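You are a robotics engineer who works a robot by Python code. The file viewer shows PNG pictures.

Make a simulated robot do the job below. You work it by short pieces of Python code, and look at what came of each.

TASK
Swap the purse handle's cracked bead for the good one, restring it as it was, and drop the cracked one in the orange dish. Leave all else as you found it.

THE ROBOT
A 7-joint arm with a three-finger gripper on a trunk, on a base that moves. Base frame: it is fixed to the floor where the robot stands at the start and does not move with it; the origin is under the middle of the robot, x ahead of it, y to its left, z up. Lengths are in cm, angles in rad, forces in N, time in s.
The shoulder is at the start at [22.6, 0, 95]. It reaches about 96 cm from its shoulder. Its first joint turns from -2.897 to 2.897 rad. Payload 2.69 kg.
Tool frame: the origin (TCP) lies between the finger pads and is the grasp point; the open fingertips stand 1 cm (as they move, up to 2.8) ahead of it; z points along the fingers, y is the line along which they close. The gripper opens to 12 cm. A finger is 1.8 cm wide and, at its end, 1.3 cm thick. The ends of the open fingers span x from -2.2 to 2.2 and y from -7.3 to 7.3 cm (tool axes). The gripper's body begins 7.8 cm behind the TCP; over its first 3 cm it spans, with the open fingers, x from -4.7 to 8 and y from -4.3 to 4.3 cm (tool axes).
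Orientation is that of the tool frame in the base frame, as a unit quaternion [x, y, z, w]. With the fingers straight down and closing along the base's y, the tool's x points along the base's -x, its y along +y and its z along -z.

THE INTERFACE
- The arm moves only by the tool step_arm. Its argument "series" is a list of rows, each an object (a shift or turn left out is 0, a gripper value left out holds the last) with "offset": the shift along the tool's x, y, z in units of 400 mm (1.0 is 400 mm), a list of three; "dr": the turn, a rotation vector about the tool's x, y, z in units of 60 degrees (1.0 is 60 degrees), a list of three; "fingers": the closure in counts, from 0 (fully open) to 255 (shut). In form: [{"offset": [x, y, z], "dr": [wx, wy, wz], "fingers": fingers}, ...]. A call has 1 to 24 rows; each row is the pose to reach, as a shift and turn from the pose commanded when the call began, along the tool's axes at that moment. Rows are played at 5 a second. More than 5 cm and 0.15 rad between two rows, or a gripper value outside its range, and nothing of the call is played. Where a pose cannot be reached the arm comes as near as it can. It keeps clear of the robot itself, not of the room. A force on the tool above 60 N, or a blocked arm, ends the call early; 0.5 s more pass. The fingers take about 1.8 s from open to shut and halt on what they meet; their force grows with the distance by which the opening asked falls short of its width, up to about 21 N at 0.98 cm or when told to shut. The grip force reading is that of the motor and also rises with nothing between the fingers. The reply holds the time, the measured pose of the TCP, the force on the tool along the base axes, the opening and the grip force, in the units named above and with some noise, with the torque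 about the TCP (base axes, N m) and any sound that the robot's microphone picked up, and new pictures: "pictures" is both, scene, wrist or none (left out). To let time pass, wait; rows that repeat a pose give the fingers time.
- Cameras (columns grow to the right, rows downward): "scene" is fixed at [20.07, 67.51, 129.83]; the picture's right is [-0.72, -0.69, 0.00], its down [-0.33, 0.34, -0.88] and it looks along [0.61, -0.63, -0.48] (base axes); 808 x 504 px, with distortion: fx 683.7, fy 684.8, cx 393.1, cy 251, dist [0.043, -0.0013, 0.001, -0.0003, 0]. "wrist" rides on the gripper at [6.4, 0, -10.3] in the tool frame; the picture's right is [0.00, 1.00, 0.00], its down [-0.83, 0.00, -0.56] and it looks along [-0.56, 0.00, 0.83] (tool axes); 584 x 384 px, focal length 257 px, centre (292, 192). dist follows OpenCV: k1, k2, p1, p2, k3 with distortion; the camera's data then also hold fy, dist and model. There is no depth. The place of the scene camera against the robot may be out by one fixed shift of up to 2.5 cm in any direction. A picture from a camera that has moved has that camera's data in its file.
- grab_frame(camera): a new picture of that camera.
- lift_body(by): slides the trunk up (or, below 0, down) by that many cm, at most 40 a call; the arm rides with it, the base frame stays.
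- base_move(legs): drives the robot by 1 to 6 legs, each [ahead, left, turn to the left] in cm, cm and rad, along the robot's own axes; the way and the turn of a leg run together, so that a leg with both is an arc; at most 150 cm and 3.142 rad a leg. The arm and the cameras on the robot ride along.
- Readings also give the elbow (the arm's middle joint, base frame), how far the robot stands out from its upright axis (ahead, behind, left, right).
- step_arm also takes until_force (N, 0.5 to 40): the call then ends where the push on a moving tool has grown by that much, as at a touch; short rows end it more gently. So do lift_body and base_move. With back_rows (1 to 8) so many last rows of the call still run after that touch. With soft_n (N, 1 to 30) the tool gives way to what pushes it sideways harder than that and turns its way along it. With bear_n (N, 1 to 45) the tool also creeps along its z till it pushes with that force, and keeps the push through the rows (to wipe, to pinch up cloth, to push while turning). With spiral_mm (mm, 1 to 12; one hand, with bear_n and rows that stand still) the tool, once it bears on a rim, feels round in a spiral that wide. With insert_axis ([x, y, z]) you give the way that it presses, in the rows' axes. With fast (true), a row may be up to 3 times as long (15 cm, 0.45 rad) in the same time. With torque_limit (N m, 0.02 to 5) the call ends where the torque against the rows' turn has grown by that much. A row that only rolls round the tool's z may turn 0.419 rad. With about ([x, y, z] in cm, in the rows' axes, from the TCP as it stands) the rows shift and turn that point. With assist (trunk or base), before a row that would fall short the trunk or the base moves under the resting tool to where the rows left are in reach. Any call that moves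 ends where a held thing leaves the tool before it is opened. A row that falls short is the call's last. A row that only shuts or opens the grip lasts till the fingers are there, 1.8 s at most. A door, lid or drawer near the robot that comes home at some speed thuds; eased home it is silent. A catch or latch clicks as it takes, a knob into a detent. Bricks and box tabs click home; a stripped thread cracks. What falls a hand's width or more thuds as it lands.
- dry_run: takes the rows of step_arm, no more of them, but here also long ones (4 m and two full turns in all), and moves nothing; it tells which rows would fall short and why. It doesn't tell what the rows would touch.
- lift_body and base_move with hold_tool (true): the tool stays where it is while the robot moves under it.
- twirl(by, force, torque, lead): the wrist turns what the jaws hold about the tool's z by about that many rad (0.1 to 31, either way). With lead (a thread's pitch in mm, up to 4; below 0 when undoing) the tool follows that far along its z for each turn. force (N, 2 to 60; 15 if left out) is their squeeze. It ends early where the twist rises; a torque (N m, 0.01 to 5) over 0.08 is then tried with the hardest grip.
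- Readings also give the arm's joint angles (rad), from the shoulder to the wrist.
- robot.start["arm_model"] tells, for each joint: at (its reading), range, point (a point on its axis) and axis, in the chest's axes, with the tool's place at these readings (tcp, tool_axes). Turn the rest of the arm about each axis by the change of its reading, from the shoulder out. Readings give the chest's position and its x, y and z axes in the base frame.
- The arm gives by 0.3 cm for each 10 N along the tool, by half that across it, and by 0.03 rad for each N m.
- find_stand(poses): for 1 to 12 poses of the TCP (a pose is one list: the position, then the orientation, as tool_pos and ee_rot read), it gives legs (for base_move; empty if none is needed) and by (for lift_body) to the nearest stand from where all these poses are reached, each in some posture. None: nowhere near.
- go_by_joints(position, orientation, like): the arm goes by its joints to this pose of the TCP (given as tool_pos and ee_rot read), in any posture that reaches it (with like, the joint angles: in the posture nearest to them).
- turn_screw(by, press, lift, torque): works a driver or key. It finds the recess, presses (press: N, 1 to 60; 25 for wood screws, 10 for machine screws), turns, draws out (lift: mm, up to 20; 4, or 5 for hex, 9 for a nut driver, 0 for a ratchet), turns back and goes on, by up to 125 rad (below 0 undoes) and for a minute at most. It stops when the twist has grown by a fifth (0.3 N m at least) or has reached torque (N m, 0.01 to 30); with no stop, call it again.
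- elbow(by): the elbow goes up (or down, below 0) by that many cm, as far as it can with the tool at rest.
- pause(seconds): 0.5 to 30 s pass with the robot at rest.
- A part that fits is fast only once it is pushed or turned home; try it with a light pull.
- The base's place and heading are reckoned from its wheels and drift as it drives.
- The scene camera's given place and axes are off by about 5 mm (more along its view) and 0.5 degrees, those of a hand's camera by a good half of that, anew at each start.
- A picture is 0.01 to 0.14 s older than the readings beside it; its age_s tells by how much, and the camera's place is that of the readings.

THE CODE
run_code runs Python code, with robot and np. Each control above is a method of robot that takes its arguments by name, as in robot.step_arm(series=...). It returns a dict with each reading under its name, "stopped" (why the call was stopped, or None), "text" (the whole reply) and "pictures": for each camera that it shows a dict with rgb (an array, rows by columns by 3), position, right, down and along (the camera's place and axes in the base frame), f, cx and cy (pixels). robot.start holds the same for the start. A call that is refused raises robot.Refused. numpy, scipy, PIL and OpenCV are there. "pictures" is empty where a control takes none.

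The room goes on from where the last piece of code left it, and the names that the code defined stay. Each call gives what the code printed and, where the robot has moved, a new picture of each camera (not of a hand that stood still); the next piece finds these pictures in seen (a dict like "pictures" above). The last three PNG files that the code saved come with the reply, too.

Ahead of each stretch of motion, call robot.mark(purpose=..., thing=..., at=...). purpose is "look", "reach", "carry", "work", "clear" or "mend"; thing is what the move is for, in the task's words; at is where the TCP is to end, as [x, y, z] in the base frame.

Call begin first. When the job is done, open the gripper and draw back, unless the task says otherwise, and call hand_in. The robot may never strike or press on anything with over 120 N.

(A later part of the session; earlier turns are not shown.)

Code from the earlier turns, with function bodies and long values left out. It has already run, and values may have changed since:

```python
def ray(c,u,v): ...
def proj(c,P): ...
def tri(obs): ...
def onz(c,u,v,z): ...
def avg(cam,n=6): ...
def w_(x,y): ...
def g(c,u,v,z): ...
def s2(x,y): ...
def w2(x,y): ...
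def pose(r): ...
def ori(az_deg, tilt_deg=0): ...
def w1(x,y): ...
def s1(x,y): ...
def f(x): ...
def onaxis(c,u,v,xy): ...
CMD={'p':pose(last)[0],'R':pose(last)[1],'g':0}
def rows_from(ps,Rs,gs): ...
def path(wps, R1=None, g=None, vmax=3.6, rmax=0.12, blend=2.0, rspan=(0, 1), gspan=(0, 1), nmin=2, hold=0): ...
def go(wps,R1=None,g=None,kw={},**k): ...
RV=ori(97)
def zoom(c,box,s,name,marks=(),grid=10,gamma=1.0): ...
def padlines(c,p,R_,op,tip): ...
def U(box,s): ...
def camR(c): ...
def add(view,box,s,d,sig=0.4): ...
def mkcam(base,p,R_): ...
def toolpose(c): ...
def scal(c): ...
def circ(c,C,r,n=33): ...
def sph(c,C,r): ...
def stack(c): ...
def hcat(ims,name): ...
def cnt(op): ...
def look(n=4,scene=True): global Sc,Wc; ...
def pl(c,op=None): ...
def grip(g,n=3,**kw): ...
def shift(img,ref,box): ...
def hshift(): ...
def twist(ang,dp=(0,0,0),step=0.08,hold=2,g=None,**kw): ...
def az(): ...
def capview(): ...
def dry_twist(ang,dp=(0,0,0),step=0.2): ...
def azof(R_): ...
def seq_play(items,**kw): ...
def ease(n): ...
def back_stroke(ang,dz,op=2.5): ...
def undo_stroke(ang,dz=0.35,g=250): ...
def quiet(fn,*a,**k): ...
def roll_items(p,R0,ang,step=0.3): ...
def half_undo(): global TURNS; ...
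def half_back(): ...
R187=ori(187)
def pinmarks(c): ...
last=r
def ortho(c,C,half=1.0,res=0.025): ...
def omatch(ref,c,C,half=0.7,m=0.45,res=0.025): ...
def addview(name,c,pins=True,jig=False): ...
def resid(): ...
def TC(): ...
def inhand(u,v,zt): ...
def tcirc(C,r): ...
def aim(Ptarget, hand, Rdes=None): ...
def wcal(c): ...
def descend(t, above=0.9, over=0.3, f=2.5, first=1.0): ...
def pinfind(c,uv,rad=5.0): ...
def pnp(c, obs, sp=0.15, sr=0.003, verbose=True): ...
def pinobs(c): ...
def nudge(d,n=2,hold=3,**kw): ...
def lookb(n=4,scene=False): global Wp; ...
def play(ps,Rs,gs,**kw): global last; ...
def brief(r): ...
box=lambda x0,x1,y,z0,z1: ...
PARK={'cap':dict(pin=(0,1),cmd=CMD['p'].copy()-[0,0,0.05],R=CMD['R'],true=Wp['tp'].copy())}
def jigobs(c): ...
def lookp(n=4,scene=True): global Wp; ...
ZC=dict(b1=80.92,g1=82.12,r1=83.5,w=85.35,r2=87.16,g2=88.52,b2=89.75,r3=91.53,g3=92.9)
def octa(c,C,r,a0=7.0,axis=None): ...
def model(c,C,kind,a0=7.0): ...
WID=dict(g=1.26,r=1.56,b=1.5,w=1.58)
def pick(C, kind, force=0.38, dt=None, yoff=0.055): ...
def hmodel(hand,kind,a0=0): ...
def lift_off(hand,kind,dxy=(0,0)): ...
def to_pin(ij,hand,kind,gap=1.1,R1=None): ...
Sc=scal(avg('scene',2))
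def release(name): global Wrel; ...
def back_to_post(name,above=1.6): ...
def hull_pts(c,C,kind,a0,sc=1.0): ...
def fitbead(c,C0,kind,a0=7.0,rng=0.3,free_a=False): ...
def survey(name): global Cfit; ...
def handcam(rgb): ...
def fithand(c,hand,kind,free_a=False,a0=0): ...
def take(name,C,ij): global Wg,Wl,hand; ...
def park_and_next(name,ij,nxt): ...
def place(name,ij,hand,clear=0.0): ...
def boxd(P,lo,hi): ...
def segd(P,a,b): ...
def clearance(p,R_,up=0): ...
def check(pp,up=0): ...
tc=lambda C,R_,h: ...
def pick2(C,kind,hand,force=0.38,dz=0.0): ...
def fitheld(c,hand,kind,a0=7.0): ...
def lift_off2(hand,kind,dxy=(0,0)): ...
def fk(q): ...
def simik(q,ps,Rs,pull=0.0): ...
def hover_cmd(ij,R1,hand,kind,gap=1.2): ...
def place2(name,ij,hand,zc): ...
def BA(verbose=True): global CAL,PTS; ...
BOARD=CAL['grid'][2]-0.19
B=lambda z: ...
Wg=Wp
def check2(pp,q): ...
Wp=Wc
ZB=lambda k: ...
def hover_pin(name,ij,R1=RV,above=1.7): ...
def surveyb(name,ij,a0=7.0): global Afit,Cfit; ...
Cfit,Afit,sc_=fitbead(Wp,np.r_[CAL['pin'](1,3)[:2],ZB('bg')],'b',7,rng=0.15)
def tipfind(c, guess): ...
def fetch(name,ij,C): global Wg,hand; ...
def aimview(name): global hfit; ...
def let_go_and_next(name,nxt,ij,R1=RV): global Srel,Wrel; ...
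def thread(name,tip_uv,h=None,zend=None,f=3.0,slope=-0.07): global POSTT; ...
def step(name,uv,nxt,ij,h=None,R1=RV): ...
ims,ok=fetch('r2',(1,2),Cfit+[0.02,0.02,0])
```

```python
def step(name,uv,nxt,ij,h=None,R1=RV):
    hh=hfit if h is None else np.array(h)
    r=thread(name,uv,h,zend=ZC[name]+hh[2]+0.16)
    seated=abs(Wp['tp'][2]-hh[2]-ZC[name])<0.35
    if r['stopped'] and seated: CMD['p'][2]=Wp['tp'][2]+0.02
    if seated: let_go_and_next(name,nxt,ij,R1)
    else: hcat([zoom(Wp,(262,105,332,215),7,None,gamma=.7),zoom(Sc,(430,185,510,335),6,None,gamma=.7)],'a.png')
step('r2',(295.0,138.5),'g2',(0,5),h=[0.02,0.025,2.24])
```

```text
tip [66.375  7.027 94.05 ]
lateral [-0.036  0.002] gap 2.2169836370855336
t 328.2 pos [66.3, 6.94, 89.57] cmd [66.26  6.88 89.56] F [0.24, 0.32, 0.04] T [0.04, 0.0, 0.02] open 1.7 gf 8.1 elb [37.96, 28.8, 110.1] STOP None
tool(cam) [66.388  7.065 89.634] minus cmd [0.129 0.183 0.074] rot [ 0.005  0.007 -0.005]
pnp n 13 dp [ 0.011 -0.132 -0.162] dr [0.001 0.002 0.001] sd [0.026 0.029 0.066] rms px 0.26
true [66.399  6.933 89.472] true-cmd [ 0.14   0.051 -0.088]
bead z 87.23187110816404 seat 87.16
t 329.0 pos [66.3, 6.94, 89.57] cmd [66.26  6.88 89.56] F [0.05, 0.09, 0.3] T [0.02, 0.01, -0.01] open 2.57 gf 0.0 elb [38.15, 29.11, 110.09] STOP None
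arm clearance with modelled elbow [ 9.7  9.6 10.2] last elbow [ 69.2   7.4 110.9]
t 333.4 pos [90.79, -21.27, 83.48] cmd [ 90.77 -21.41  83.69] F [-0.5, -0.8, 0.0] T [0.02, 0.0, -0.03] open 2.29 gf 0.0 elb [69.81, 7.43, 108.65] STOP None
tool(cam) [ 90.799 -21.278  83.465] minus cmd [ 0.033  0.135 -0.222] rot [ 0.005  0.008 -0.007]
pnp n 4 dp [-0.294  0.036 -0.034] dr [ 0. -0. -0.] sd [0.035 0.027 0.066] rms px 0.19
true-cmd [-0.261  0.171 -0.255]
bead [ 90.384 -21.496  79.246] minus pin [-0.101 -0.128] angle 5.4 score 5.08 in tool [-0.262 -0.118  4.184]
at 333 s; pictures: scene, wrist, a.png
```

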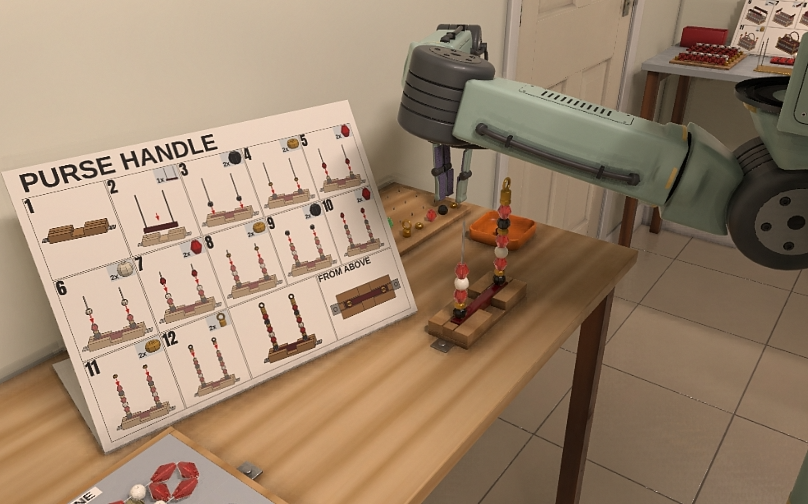

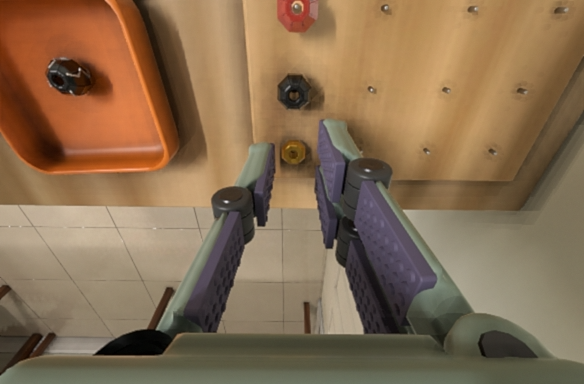

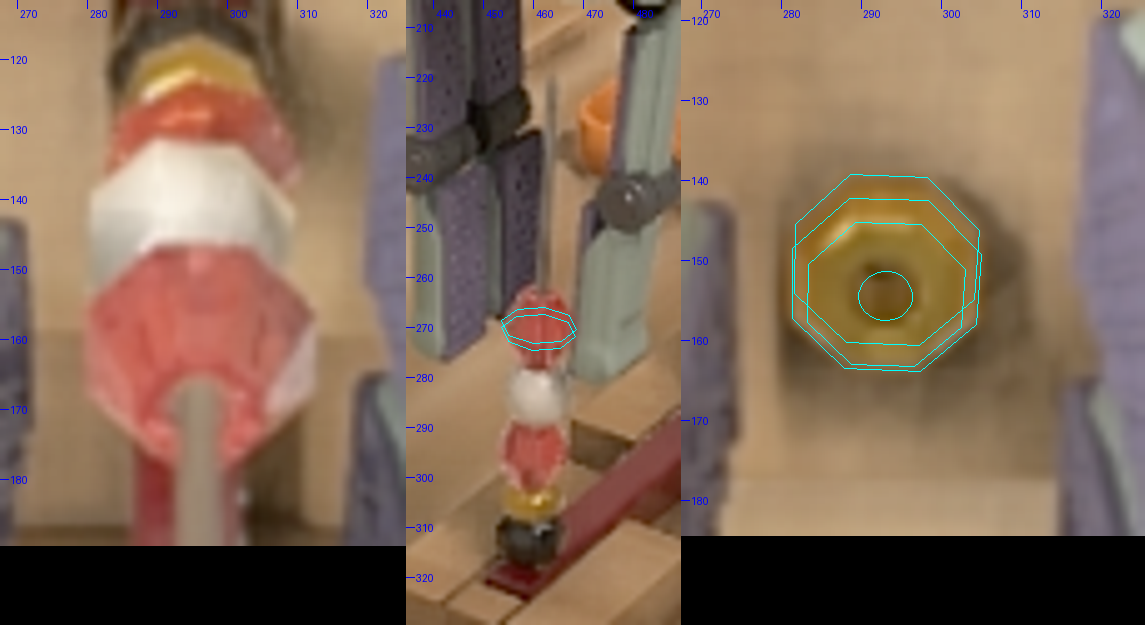

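```python
ims,ok=fetch('g2',(0,5),Cfit+[0.02,0.03,0]);hcat(ims,'a.png')
```

```text
move [-0.114 -0.24  -1.645]
t 335.3 pos [90.65, -21.64, 81.92] cmd [ 90.65 -21.65  82.04] F [-0.18, 0.11, -0.01] T [-0.01, -0.01, -0.02] open 1.28 gf 6.9 elb [69.47, 7.87, 107.94] STOP None
tool(cam) [ 90.517 -21.423  81.906] minus cmd [-0.133  0.23  -0.136] rot [ 0.004  0.009 -0.008]
pnp n 3 dp [-0.189 -0.026 -0.075] dr [0. 0. 0.] sd [0.038 0.024 0.068] rms px 0.18
expected [-0.04   0.096  2.583] fit [-0.041  0.044  2.584] 8.735428514612863
t 339.4 pos [66.47, 7.08, 99.42] cmd [66.27  6.96 99.46] F [-1.1, 0.4, 0.5] T [-0.01, -0.01, -0.05] open 1.28 gf 6.4 elb [38.19, 27.7, 114.71] STOP None
tool(cam) [66.338  7.183 99.549] minus cmd [0.065 0.224 0.085] rot [ 0.006  0.007 -0.006]
pnp n 19 dp [ 0.068 -0.194 -0.217] dr [0.002 0.003 0.001] sd [0.054 0.051 0.086] rms px 0.29
true [66.406  6.99  99.332] true-cmd [ 0.133  0.031 -0.131]
in hand [-0.02   0.051  2.583] 4.6
tip predicted px [295.553 141.097] scene [463.378 220.871]
at 339 s; pictures: scene, wrist, a.png
```

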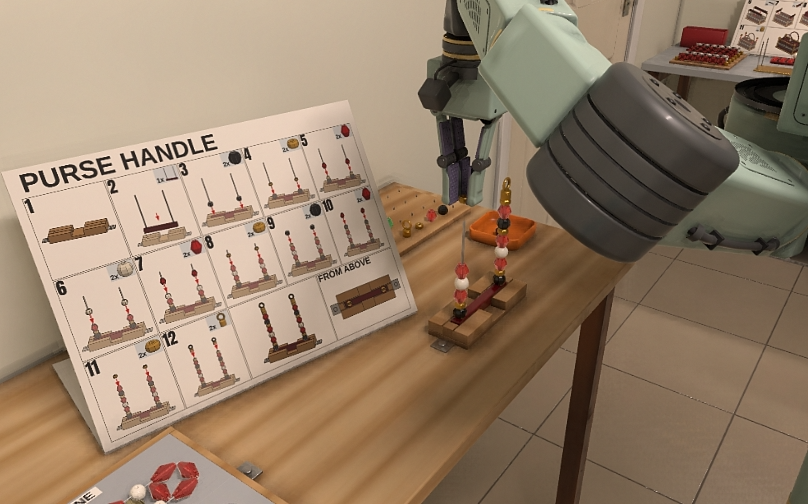

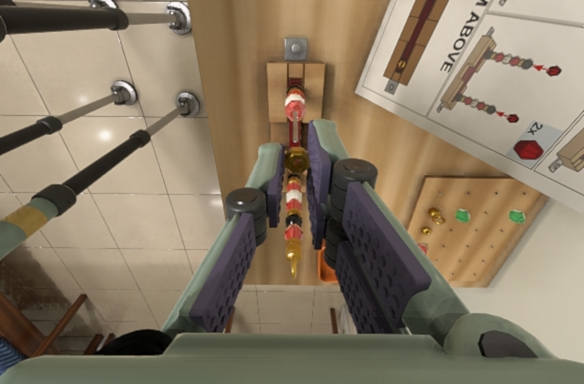

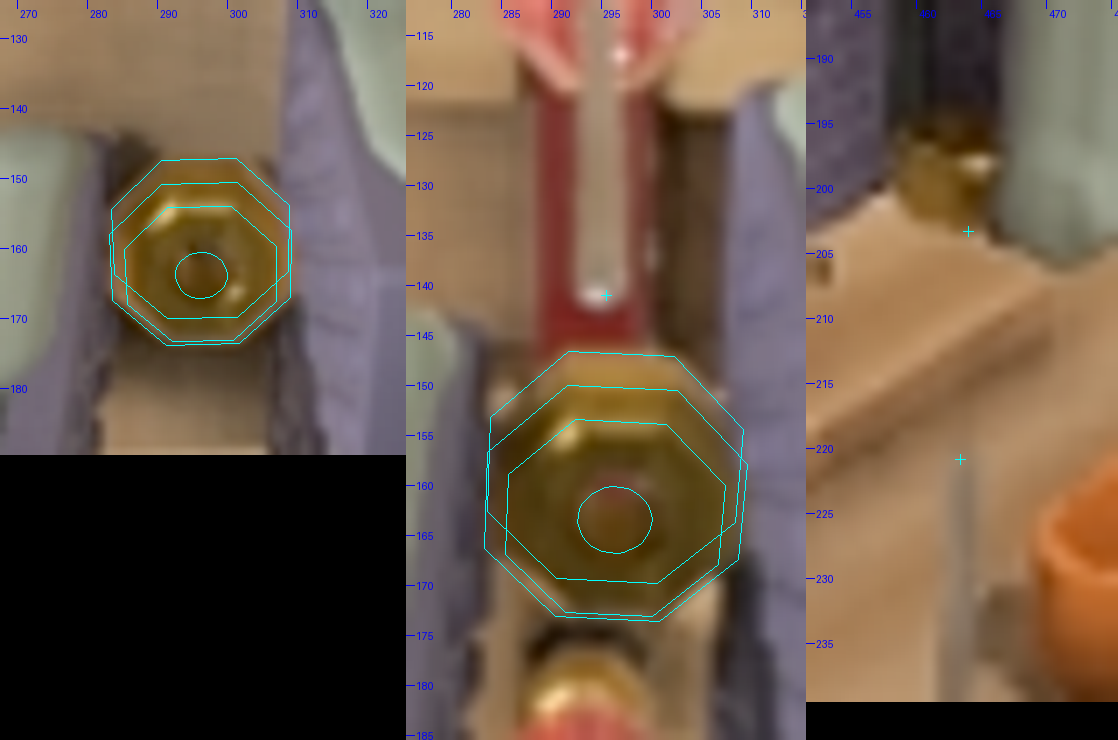

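```python
step('g2',(295.0,140.0),'b2',(0,4))
```

```text
tip [66.353  7.072 94.05 ]
lateral [-0.077  0.073] gap 2.168543579688645
t 343.9 pos [66.18, 7.13, 91.27] cmd [66.2   6.99 91.26] F [0.47, -1.4, -0.24] T [-0.01, 0.01, 0.0] open 1.28 gf 6.1 elb [37.74, 29.03, 110.77] STOP None
tool(cam) [66.206  7.386 91.449] minus cmd [0.011 0.396 0.186] rot [ 0.004  0.008 -0.006]
pnp n 14 dp [ 0.079 -0.243 -0.22 ] dr [0.002 0.004 0.001] sd [0.035 0.035 0.081] rms px 0.29
true [66.286  7.143 91.228] true-cmd [ 0.09   0.153 -0.035]
bead z 88.64516774140827 seat 88.52
t 344.7 pos [66.21, 7.17, 91.28] cmd [66.2   6.99 91.26] F [0.08, -0.26, -0.07] T [0.02, -0.01, 0.0] open 2.23 gf 0.0 elb [38.04, 28.99, 110.75] STOP None
arm clearance with modelled elbow [ 8.5  9.9 10.3] last elbow [ 67.8  10.2 110.9]
t 348.9 pos [90.38, -17.85, 83.67] cmd [ 90.36 -17.93  83.84] F [-0.7, 0.4, -0.4] T [0.0, 0.0, -0.01] open 2.53 gf 0.1 elb [68.24, 10.56, 109.41] STOP None
tool(cam) [ 90.318 -17.759  83.668] minus cmd [-0.045  0.167 -0.169] rot [ 0.007  0.008 -0.005]
pnp n 7 dp [-0.206  0.01  -0.019] dr [-0.    -0.002 -0.001] sd [0.024 0.024 0.044] rms px 0.24
true-cmd [-0.251  0.177 -0.188]
bead [ 89.996 -17.933  79.706] minus pin [-0.086 -0.051] angle 2.0 score 4.94 in tool [-0.2   -0.115  3.942]
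at 349 s; pictures: scene, wrist, a.png
```

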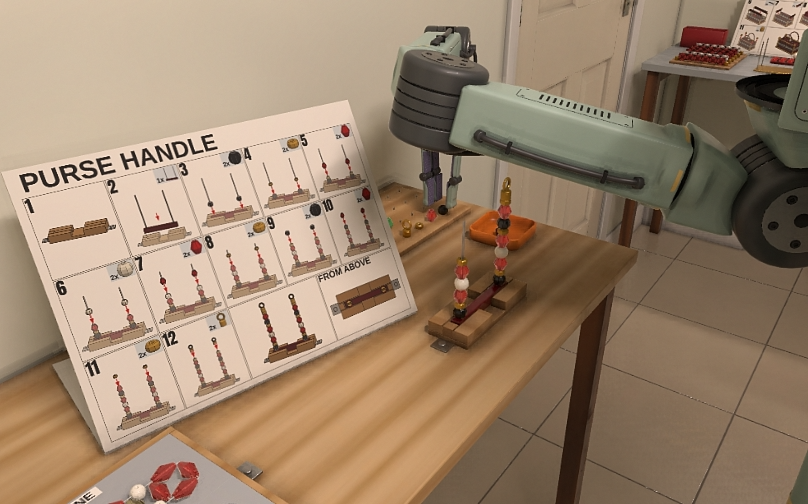

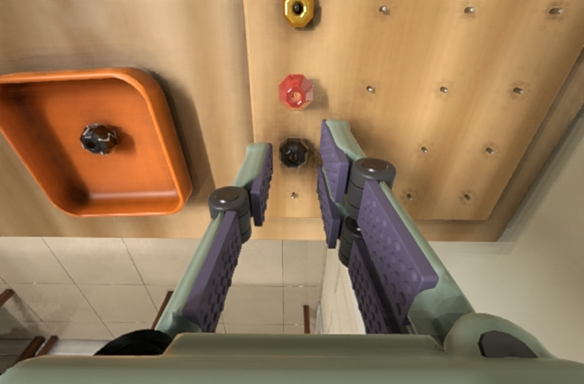

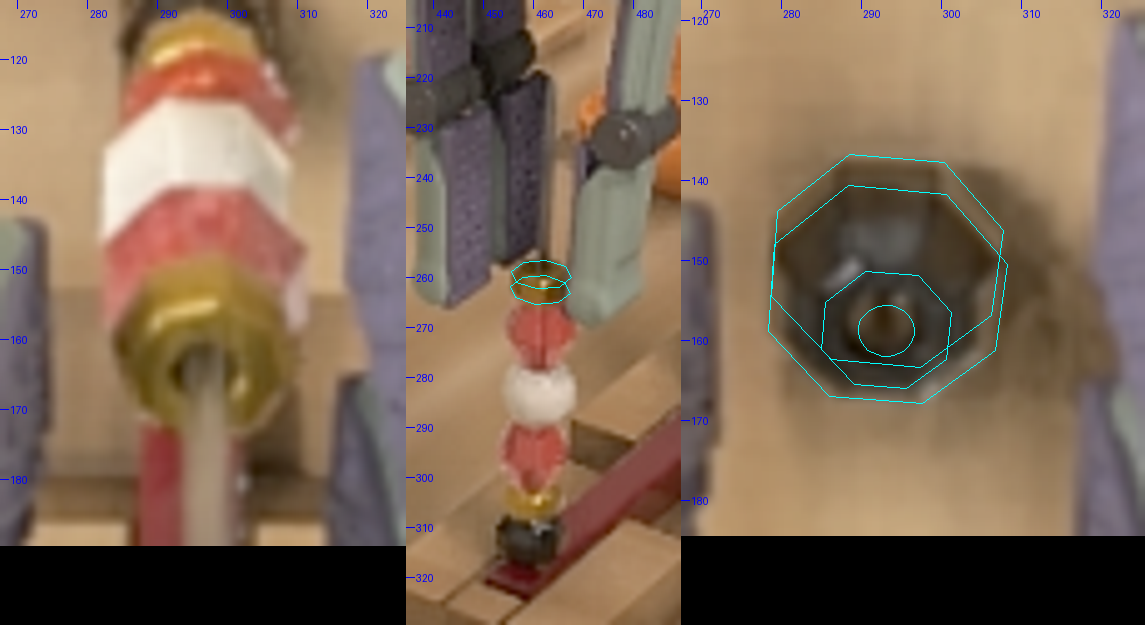

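```python
ims,ok=fetch('b2',(0,4),Cfit+[0.0,0.0,0]);hcat(ims,'a.png')
```

```text
move [-0.137 -0.204 -1.742]
t 351.0 pos [90.15, -18.15, 81.8] cmd [ 90.23 -18.13  82.09] F [0.23, -0.15, 0.13] T [0.01, 0.0, 0.02] open 1.63 gf 7.4 elb [68.35, 10.18, 108.21] STOP None
tool(cam) [ 90.038 -18.003  82.004] minus cmd [-0.188  0.128 -0.09 ] rot [ 0.006  0.01  -0.006]
pnp n 7 dp [-0.124  0.029 -0.14 ] dr [ 0.002 -0.003 -0.   ] sd [0.019 0.02  0.04 ] rms px 0.36
expected [0.012 0.097 2.157] fit [0.077 0.123 2.158] 10.214586548353909
t 355.0 pos [66.42, 7.1, 99.5] cmd [66.25  6.99 99.5 ] F [-0.3, -0.4, -0.6] T [-0.02, -0.01, 0.0] open 1.63 gf 7.0 elb [38.78, 27.99, 113.55] STOP None
tool(cam) [66.378  7.046 99.551] minus cmd [0.128 0.053 0.054] rot [ 0.005  0.009 -0.007]
pnp n 19 dp [ 0.025 -0.073 -0.082] dr [0.003 0.002 0.003] sd [0.048 0.049 0.075] rms px 0.26
true [66.403  6.973 99.469] true-cmd [ 0.153 -0.02  -0.028]
in hand [0.025 0.031 2.157] 6.8
tip predicted px [295.438 139.492] scene [463.348 221.016]
at 355 s; pictures: scene, wrist, a.png
```

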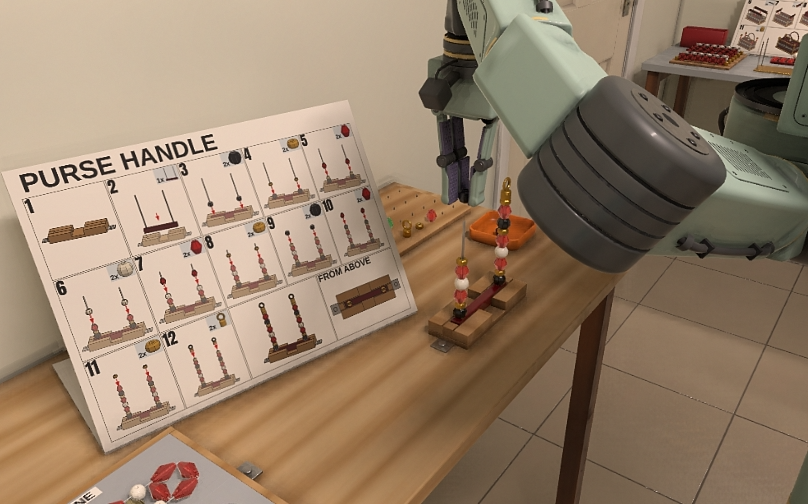

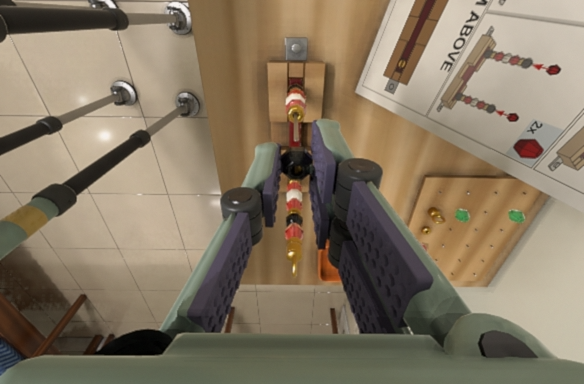

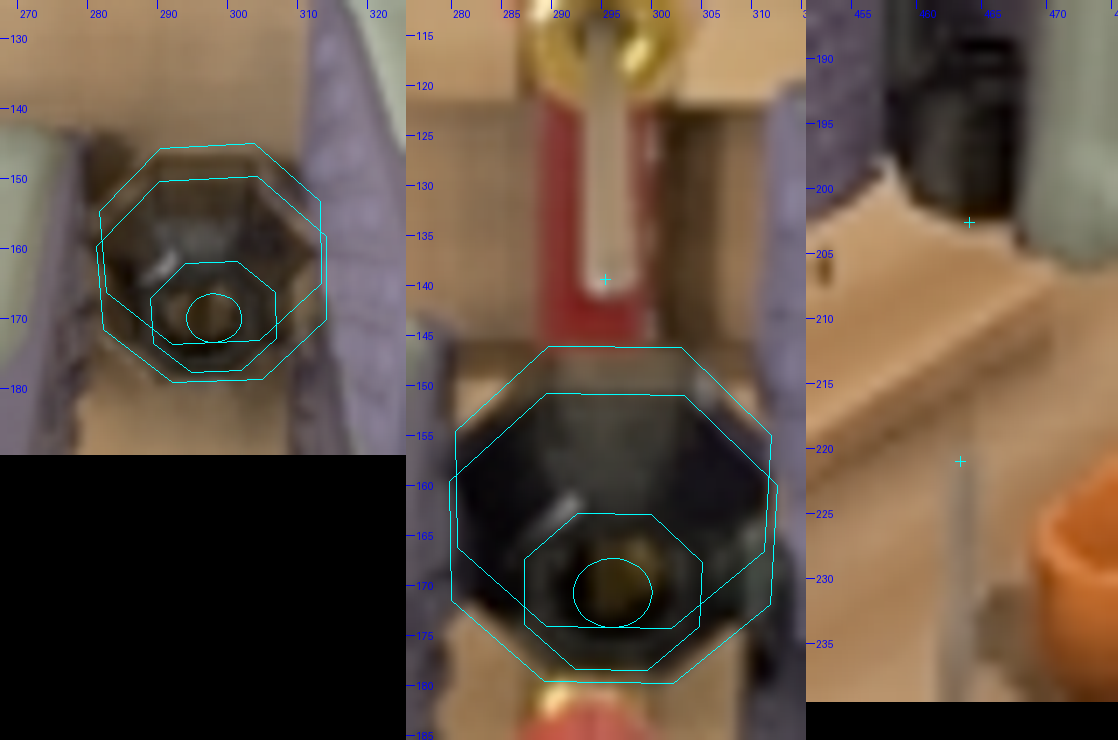

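```python
step('b2',(295.8,139.0),'r3',(0,3))
```

```text
tip [66.394  7.074 94.05 ]
lateral [-0.005  0.049] gap 2.2722069277883037
t 359.2 pos [66.3, 6.97, 92.12] cmd [66.25  7.01 92.07] F [0.51, -1.55, 0.03] T [-0.01, 0.01, 0.0] open 1.63 gf 7.9 elb [38.02, 29.18, 110.01] STOP None
tool(cam) [66.3    7.148 92.13 ] minus cmd [0.055 0.142 0.063] rot [ 0.005  0.009 -0.007]
pnp n 15 dp [ 0.028 -0.126 -0.156] dr [0.001 0.002 0.003] sd [0.033 0.034 0.072] rms px 0.29
true [66.328  7.022 91.974] true-cmd [ 0.083  0.015 -0.093]
bead z 89.8166192868842 seat 89.75
t 360.1 pos [66.29, 6.98, 92.12] cmd [66.25  7.01 92.07] F [-0.02, -0.36, -0.1] T [-0.01, -0.02, -0.01] open 2.48 gf 0.0 elb [38.02, 29.18, 110.01] STOP None
arm clearance with modelled elbow [ 7.  10.  10.2] last elbow [ 66.5  13.  110.1]
t 363.7 pos [89.96, -14.47, 83.67] cmd [ 89.96 -14.44  84.  ] F [0.4, 0.1, 0.8] T [-0.01, -0.03, 0.0] open 2.48 gf 0.1 elb [66.78, 13.07, 108.44] STOP None
tool(cam) [ 89.866 -14.41   83.852] minus cmd [-0.094  0.031 -0.145] rot [ 0.006  0.011 -0.007]
pnp n 9 dp [-0.183  0.085 -0.047] dr [ 0.    -0.003  0.001] sd [0.024 0.023 0.038] rms px 0.24
true-cmd [-0.277  0.116 -0.192]
bead [ 89.69  -14.472  79.866] minus pin [ 0.01  -0.077] angle 4.3 score 5.01 in tool [-0.177  0.015  3.937]
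at 364 s; pictures: scene, wrist, a.png
```

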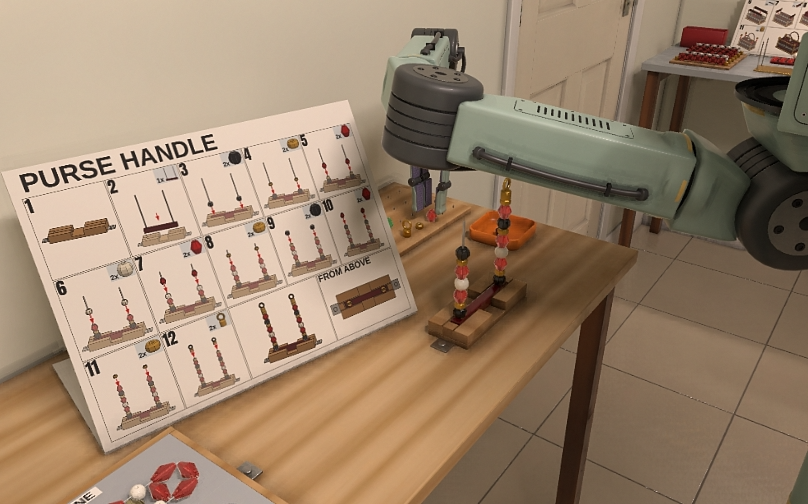

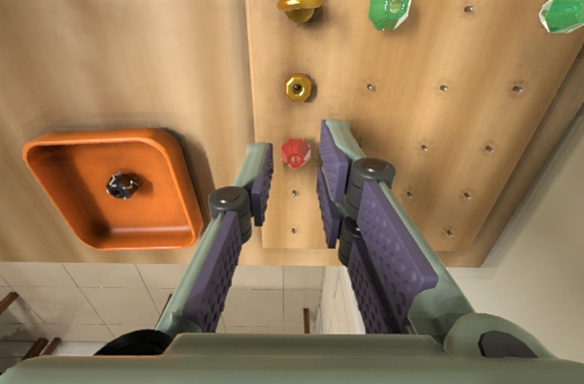

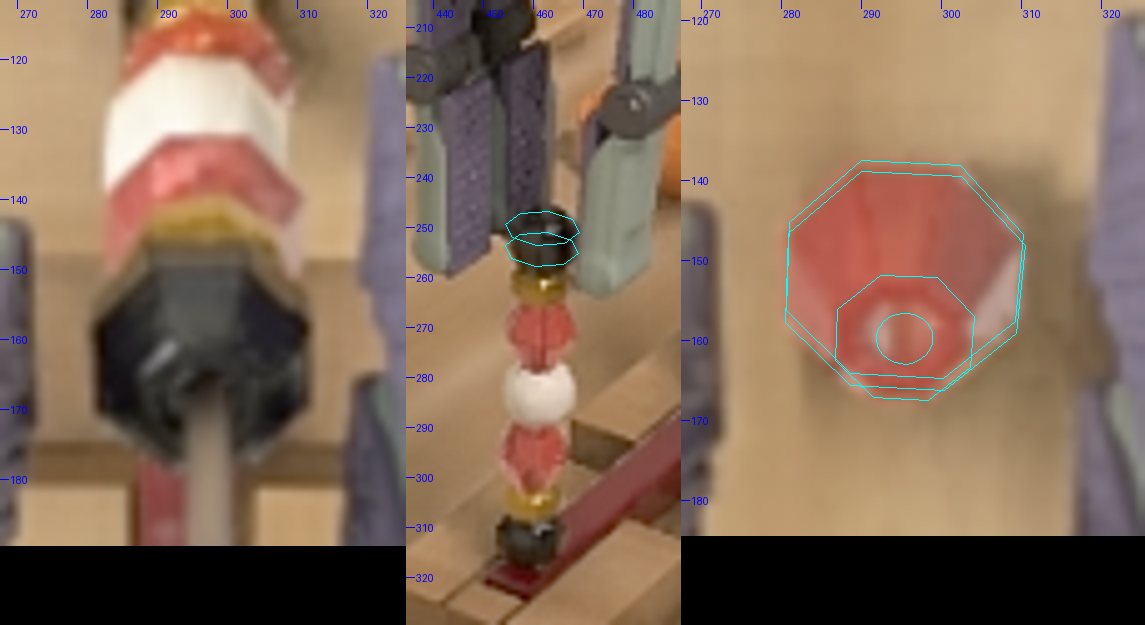

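```python
ims,ok=fetch('r3',(0,3),Cfit+[0.0,0.02,0]);hcat(ims,'a.png')
```

```text
move [-0.011 -0.147 -1.738]
t 365.5 pos [89.97, -14.46, 81.98] cmd [ 89.95 -14.59  82.26] F [0.16, 0.32, 0.17] T [0.01, -0.01, 0.03] open 1.77 gf 8.4 elb [66.91, 13.39, 107.3] STOP None
tool(cam) [ 89.929 -14.358  82.087] minus cmd [-0.02   0.23  -0.172] rot [ 0.006  0.01  -0.007]
pnp n 9 dp [-0.253  0.07  -0.117] dr [ 0.001 -0.003  0.001] sd [0.018 0.018 0.033] rms px 0.21
expected [-0.18   0.009  2.102] fit [-0.173  0.009  2.102] 8.511946480624143
t 369.6 pos [66.32, 7.03, 99.64] cmd [66.26  7.01 99.6 ] F [0.0, -0.2, -1.0] T [-0.02, 0.0, 0.02] open 1.77 gf 8.7 elb [38.73, 28.08, 113.54] STOP None
tool(cam) [66.222  7.158 99.811] minus cmd [-0.038  0.146  0.208] rot [ 0.005  0.009 -0.007]
pnp n 19 dp [ 0.153 -0.158 -0.296] dr [0.003 0.003 0.004] sd [0.057 0.055 0.092] rms px 0.28
true [66.375  7.    99.514] true-cmd [ 0.115 -0.012 -0.088]
in hand [-0.19  -0.008  2.101] 5.9
tip predicted px [296.048 139.48 ] scene [463.195 221.041]
at 370 s; pictures: scene, wrist, a.png
```

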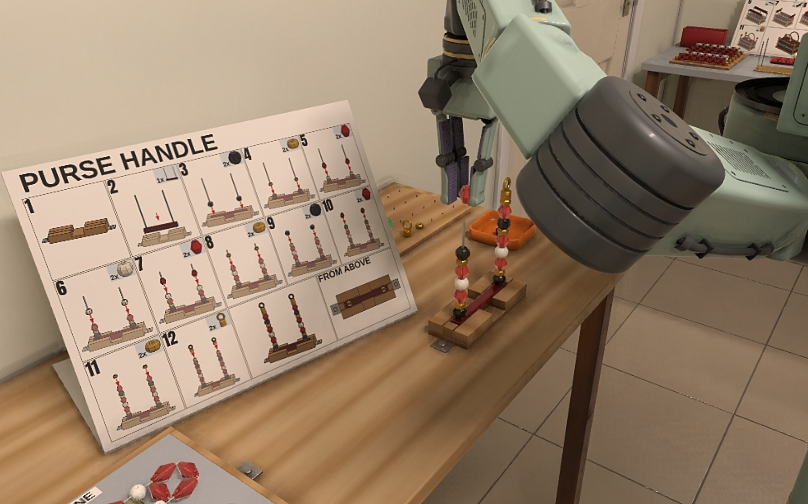

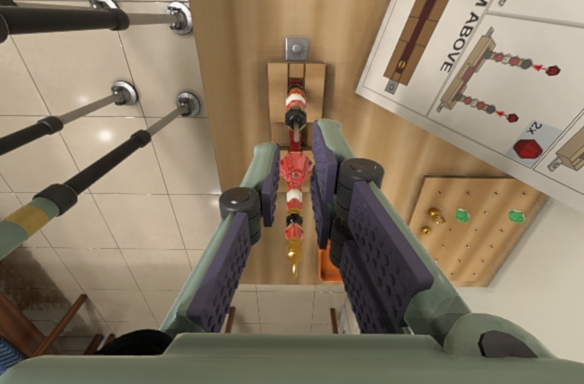

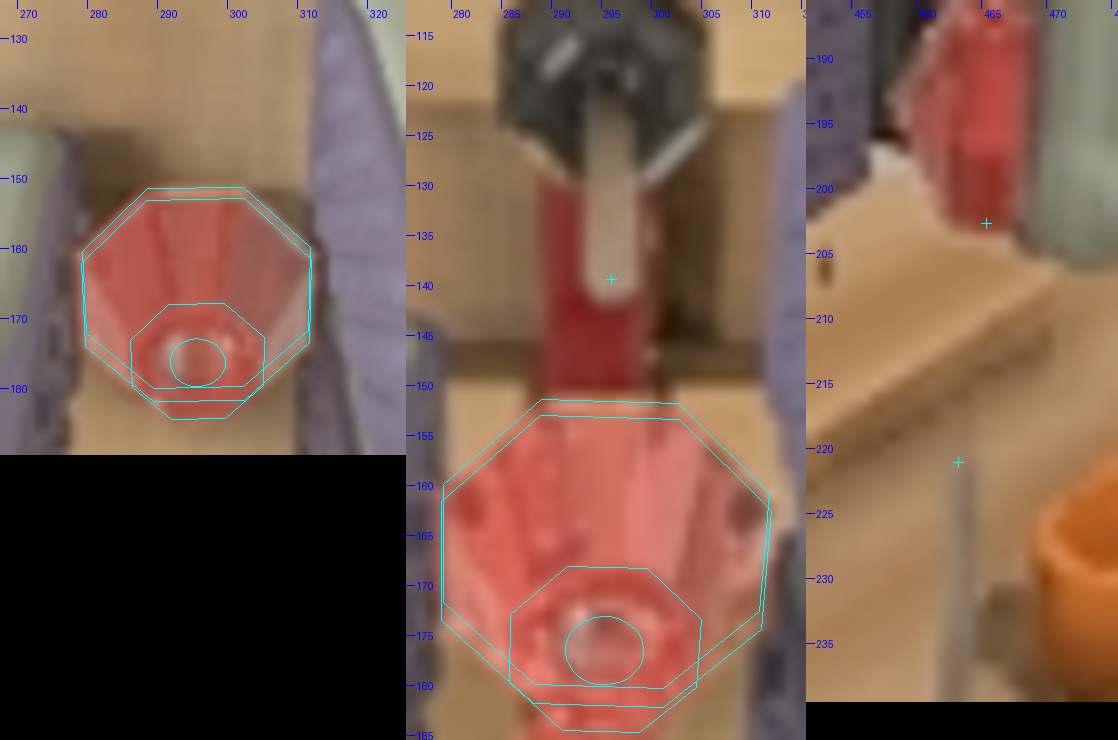

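```python
step('r3',(296.0,139.8),'g3',(0,2))
```

```text
tip [66.384  7.034 94.05 ]
lateral [0.031 0.198] gap 2.2117830856366965
t 373.0 pos [66.38, 7.27, 93.86] cmd [66.29  7.18 93.79] F [0.31, 0.23, -0.38] T [0.0, -0.01, -0.01] open 1.77 gf 8.7 elb [38.55, 28.85, 110.58] STOP None
tool(cam) [66.48   7.329 93.861] minus cmd [0.189 0.145 0.07 ] rot [ 0.005  0.007 -0.007]
pnp n 17 dp [-0.065 -0.153 -0.095] dr [0.003 0.005 0.004] sd [0.041 0.044 0.08 ] rms px 0.38
true [66.415  7.176 93.766] true-cmd [ 0.125 -0.008 -0.025]
bead z 91.66484059157727 seat 91.53
t 373.8 pos [66.38, 7.27, 93.86] cmd [66.29  7.18 93.79] F [-0.08, 0.15, -0.08] T [0.0, 0.0, 0.0] open 2.5 gf 0.1 elb [38.55, 28.85, 110.58] STOP None
arm clearance with modelled elbow [ 5.5 10.2 10.3] last elbow [ 64.9  15.4 109.6]
t 377.3 pos [89.65, -10.94, 83.6] cmd [ 89.56 -10.95  83.69] F [-1.0, -0.3, 0.9] T [-0.02, -0.01, -0.01] open 2.3 gf 0.1 elb [64.97, 15.28, 109.48] STOP None
tool(cam) [ 89.367 -10.866  83.652] minus cmd [-0.191  0.088 -0.035] rot [ 0.002  0.007 -0.008]
pnp n 9 dp [-0.043  0.088 -0.139] dr [ 0.001 -0.002  0.   ] sd [0.024 0.023 0.033] rms px 0.16
true-cmd [-0.234  0.176 -0.173]
bead [ 89.335 -10.968  79.246] minus pin [ 0.057 -0.059] angle 6.4 score 5.21 in tool [-0.207  0.009  4.266]
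at 377 s; pictures: scene, wrist, a.png
```

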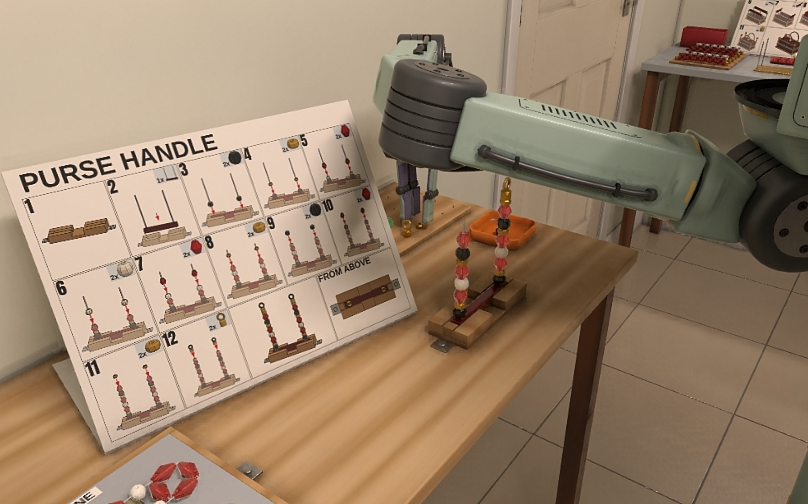

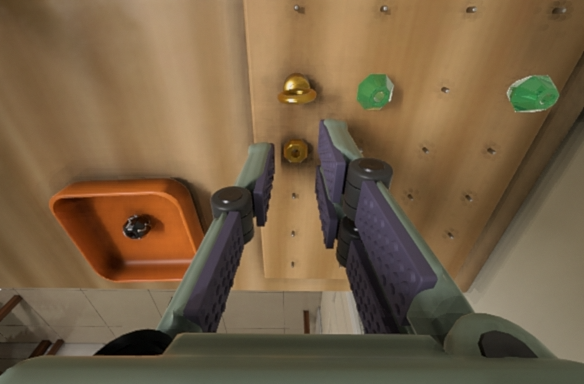

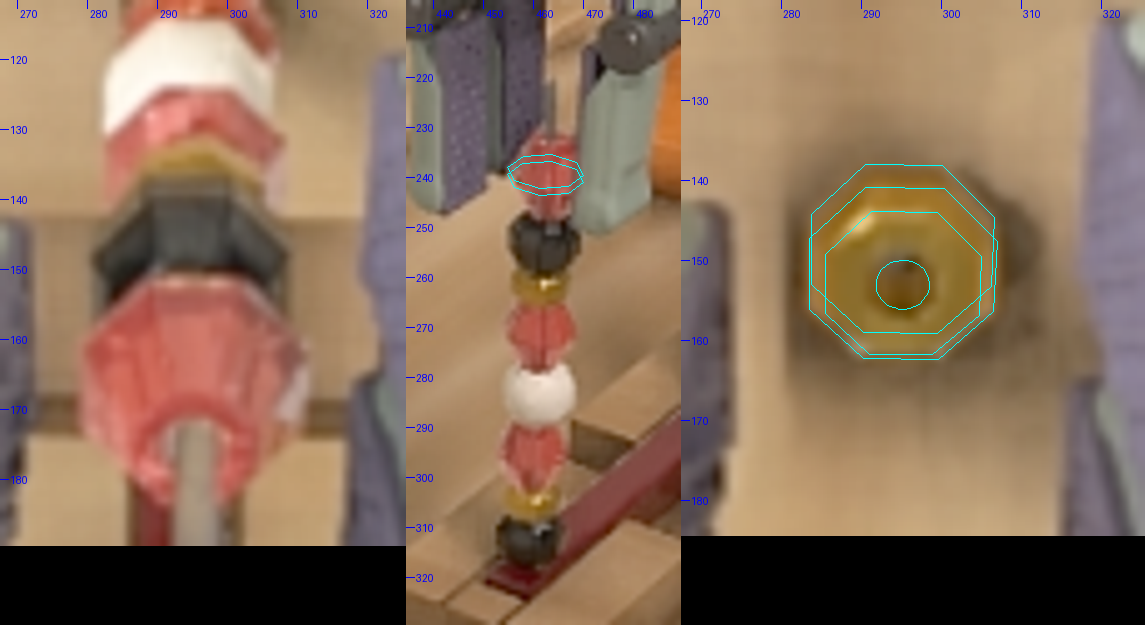

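```python
Wcap1=Wp
ims,ok=fetch('g3',(0,2),Cfit+[0.0,-0.02,0]);Wcap2=Wg;hcat(ims,'a.png')
```

```text
move [-0.011 -0.223 -1.727]
t 379.1 pos [89.46, -11.18, 81.87] cmd [ 89.55 -11.18  81.96] F [-0.18, 0.29, -0.01] T [0.0, -0.02, -0.03] open 1.3 gf 8.5 elb [65.31, 15.38, 108.63] STOP None
tool(cam) [ 89.384 -11.158  81.818] minus cmd [-0.163  0.018 -0.141] rot [ 0.001  0.009 -0.009]
pnp n 9 dp [-0.128  0.184 -0.026] dr [ 0.002 -0.004  0.001] sd [0.022 0.021 0.031] rms px 0.23
expected [-0.031  0.087  2.545] fit [-0.034  0.047  2.546] 8.274852109053498
t 382.7 pos [66.44, 7.01, 99.51] cmd [66.26  7.   99.43] F [0.3, 0.3, 0.6] T [-0.01, 0.01, 0.02] open 1.3 gf 8.7 elb [38.78, 28.21, 113.52] STOP None
tool(cam) [66.248  7.17  99.488] minus cmd [-0.011  0.17   0.063] rot [ 0.007  0.007 -0.007]
pnp n 20 dp [ 0.156 -0.165 -0.08 ] dr [0.001 0.002 0.003] sd [0.049 0.048 0.074] rms px 0.25
true [66.405  7.005 99.408] true-cmd [ 0.145  0.005 -0.017]
in hand [-0.014  0.052  2.545] 6.3
tip predicted px [295.358 140.264] scene [463.252 221.012]
at 383 s; pictures: scene, wrist, a.png
```

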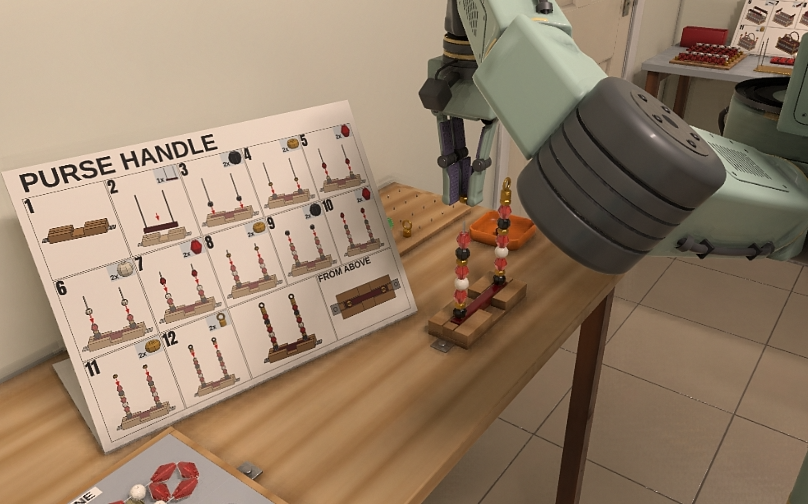

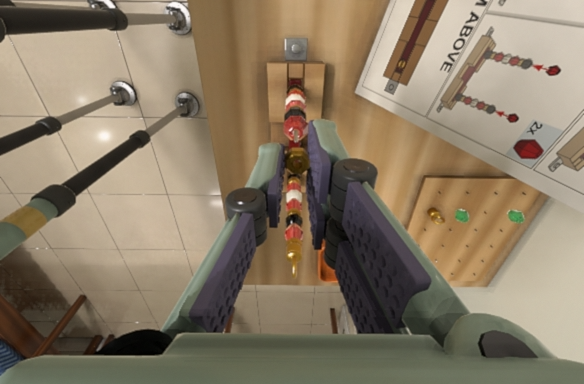

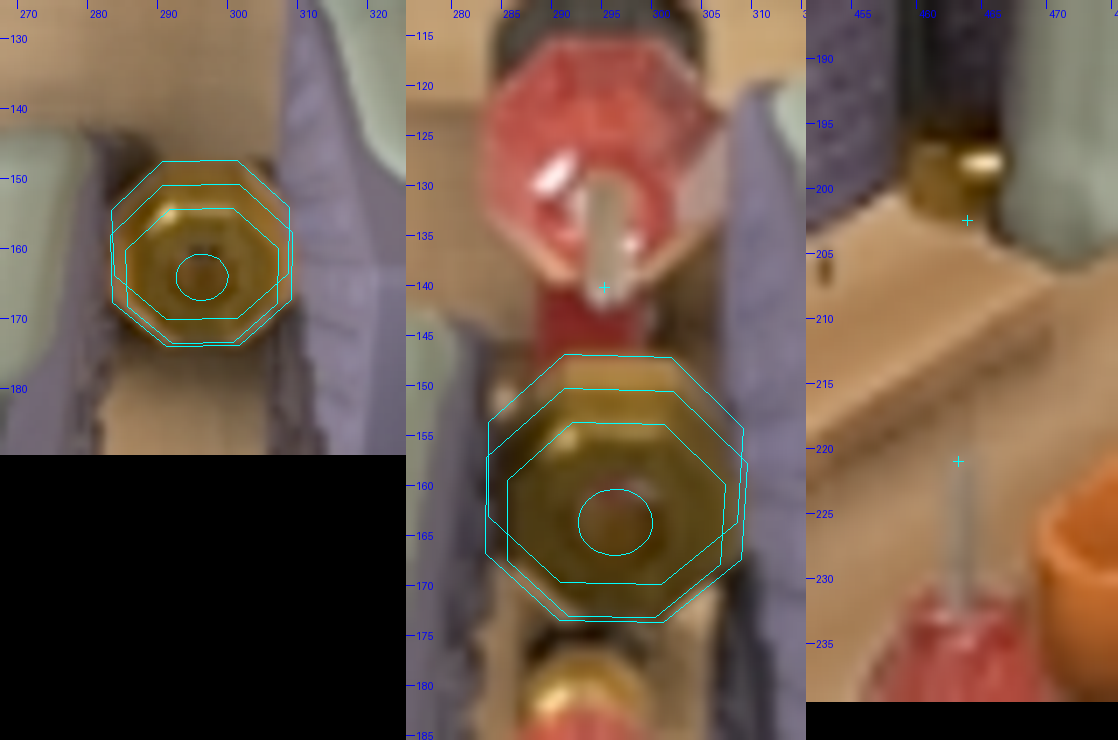

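```python
P01=CAL['pin'](0,1);print(P01)
pts=[np.r_[P01[:2],z] for z in (BOARD,BOARD+1.1,BOARD+2,BOARD+3)]
hcat([zoom(Wcap1,(270,60,325,120),9,None,[proj(Wcap1,p) for p in pts],gamma=.8,grid=5),zoom(Wcap2,(268,60,328,120),9,None,[proj(Wcap2,p) for p in pts],gamma=.8,grid=5)],'a.png')
hv=PARK['cap']['cmd']+[0,0,3.6];p=CMD['p'];zt=100.3
pp=path([np.r_[p[:2],zt],[79,-1.5,zt-1],np.r_[hv[:2],hv[2]+9],hv],R187,g=cnt(2.4),blend=[2,6,5],vmax=3.9,rmax=0.135,rspan=(0.12,0.85),gspan=(0.4,0.8),hold=1)
print(len(pp[0]));print(check2(pp,last['joint angles']))
print(last['joint angles'])
print(robot.dry_run(series=rows_from(*pp))['text'])
```

```text
[88.875 -7.423 79.056]
23
arm clearance with modelled elbow [ 6.1 13.8 15.7] last elbow [ 61.9  14.8 117.6]
[[23.754 22.61  22.619]
 [23.968 22.969 22.949]
 [23.547 22.948 22.951]
 [22.639 22.613 22.672]
 [21.451 22.173 22.331]
 [20.182 21.804 22.198]
 [19.007 21.536 22.147]
 [17.963 21.343 22.148]
 [16.979 21.135 22.11 ]
 [16.075 20.908 22.031]
 [15.242 20.632 21.88 ]
 [14.479 20.315 21.664]
 [13.699 19.944 21.046]
 [12.896 19.497 20.347]
 [11.829 18.773 19.614]
 [10.48  17.768 18.947]
 [ 9.042 16.605 18.393]
 [ 7.797 15.499 17.359]
 [ 6.929 14.679 16.539]
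 [ 6.42  14.172 16.024]
 [ 6.182 13.927 15.772]
 [ 6.088 13.829 15.671]
 [ 6.088 13.829 15.671]]
[-1.599, 1.861, 1.054, 2.204, -2.119, -1.792, 0.716]
every row is in reach
at 383 s; pictures: scene, wrist, a.png
```

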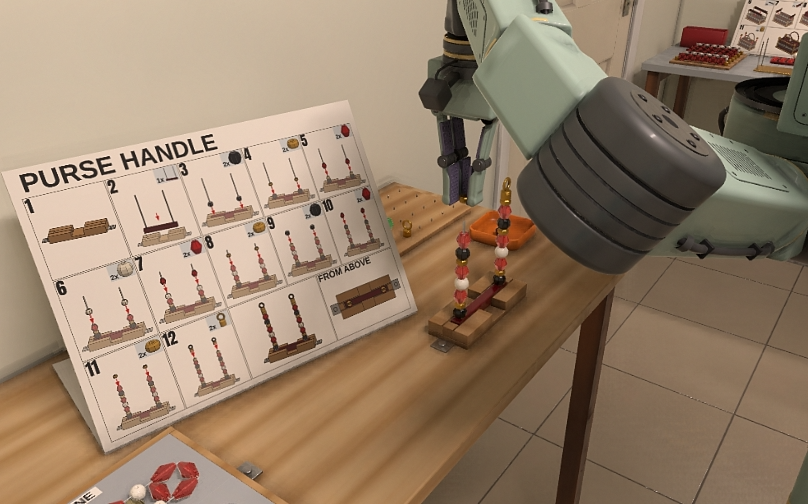

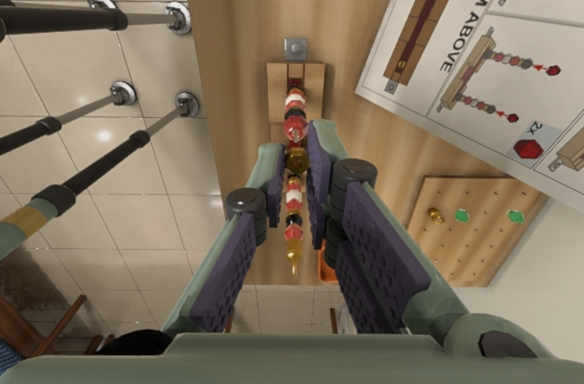

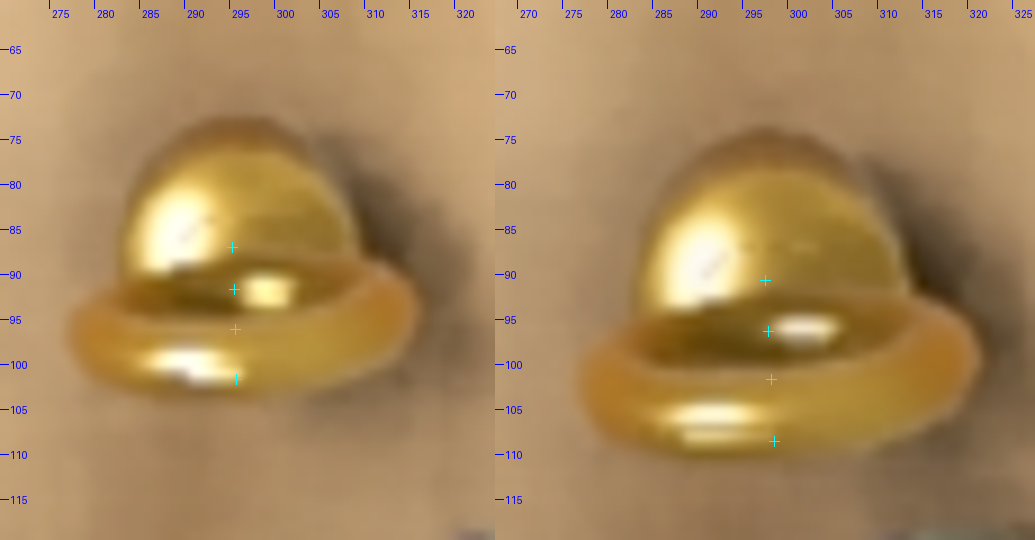

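```python
step('g3',(295.5,140.0),'cap',(0,1),R1=R187)
lookb(scene=True);print('true-cmd',Wp['tp']-CMD['p'])
pts=[np.r_[P01[:2],z] for z in (BOARD,BOARD+1.1,BOARD+2,BOARD+3)]
hcat([zoom(Wp,(265,110,330,190),9,None,[proj(Wp,p) for p in pts],gamma=.8,grid=5)],'b.png')
```

```text
tip [66.391  7.064 94.05 ]
lateral [-0.04   0.042] gap 2.2828201105994452
t 385.4 pos [66.46, 7.09, 95.6] cmd [66.22  7.03 95.61] F [-0.25, -0.23, -0.37] T [-0.02, 0.0, 0.02] open 1.3 gf 8.5 elb [38.54, 28.8, 112.01] STOP None
tool(cam) [66.244  7.031 95.685] minus cmd [ 0.024 -0.001  0.079] rot [ 0.005  0.008 -0.008]
pnp n 19 dp [ 0.163 -0.024 -0.163] dr [ 0.004 -0.     0.004] sd [0.039 0.043 0.072] rms px 0.29
true [66.406  7.007 95.521] true-cmd [ 0.187 -0.025 -0.084]
bead z 92.97602726660551 seat 92.9
t 386.4 pos [66.46, 7.09, 95.6] cmd [66.22  7.03 95.61] F [0.01, -0.17, 0.35] T [0.01, 0.0, -0.02] open 2.23 gf 0.1 elb [38.54, 28.8, 112.01] STOP None
arm clearance with modelled elbow [ 6.1 13.9 15.8] last elbow [ 61.8  14.7 117.8]
t 391.1 pos [89.23, -7.38, 85.5] cmd [89.19 -7.29 85.62] F [-0.1, 0.5, 0.4] T [0.01, -0.02, 0.02] open 2.33 gf 0.0 elb [63.08, 17.49, 110.4] STOP None
tool(cam) [89.25  -7.367 85.635] minus cmd [ 0.06  -0.074  0.015] rot [-0.003  0.004 -0.007]
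pnp n 14 dp [-0.149  0.234 -0.126] dr [ 0.002  0.001 -0.002] sd [0.024 0.025 0.037] rms px 0.17
true-cmd [-0.089  0.16  -0.11 ]
at 391 s; pictures: scene, wrist, a.png, b.png
```

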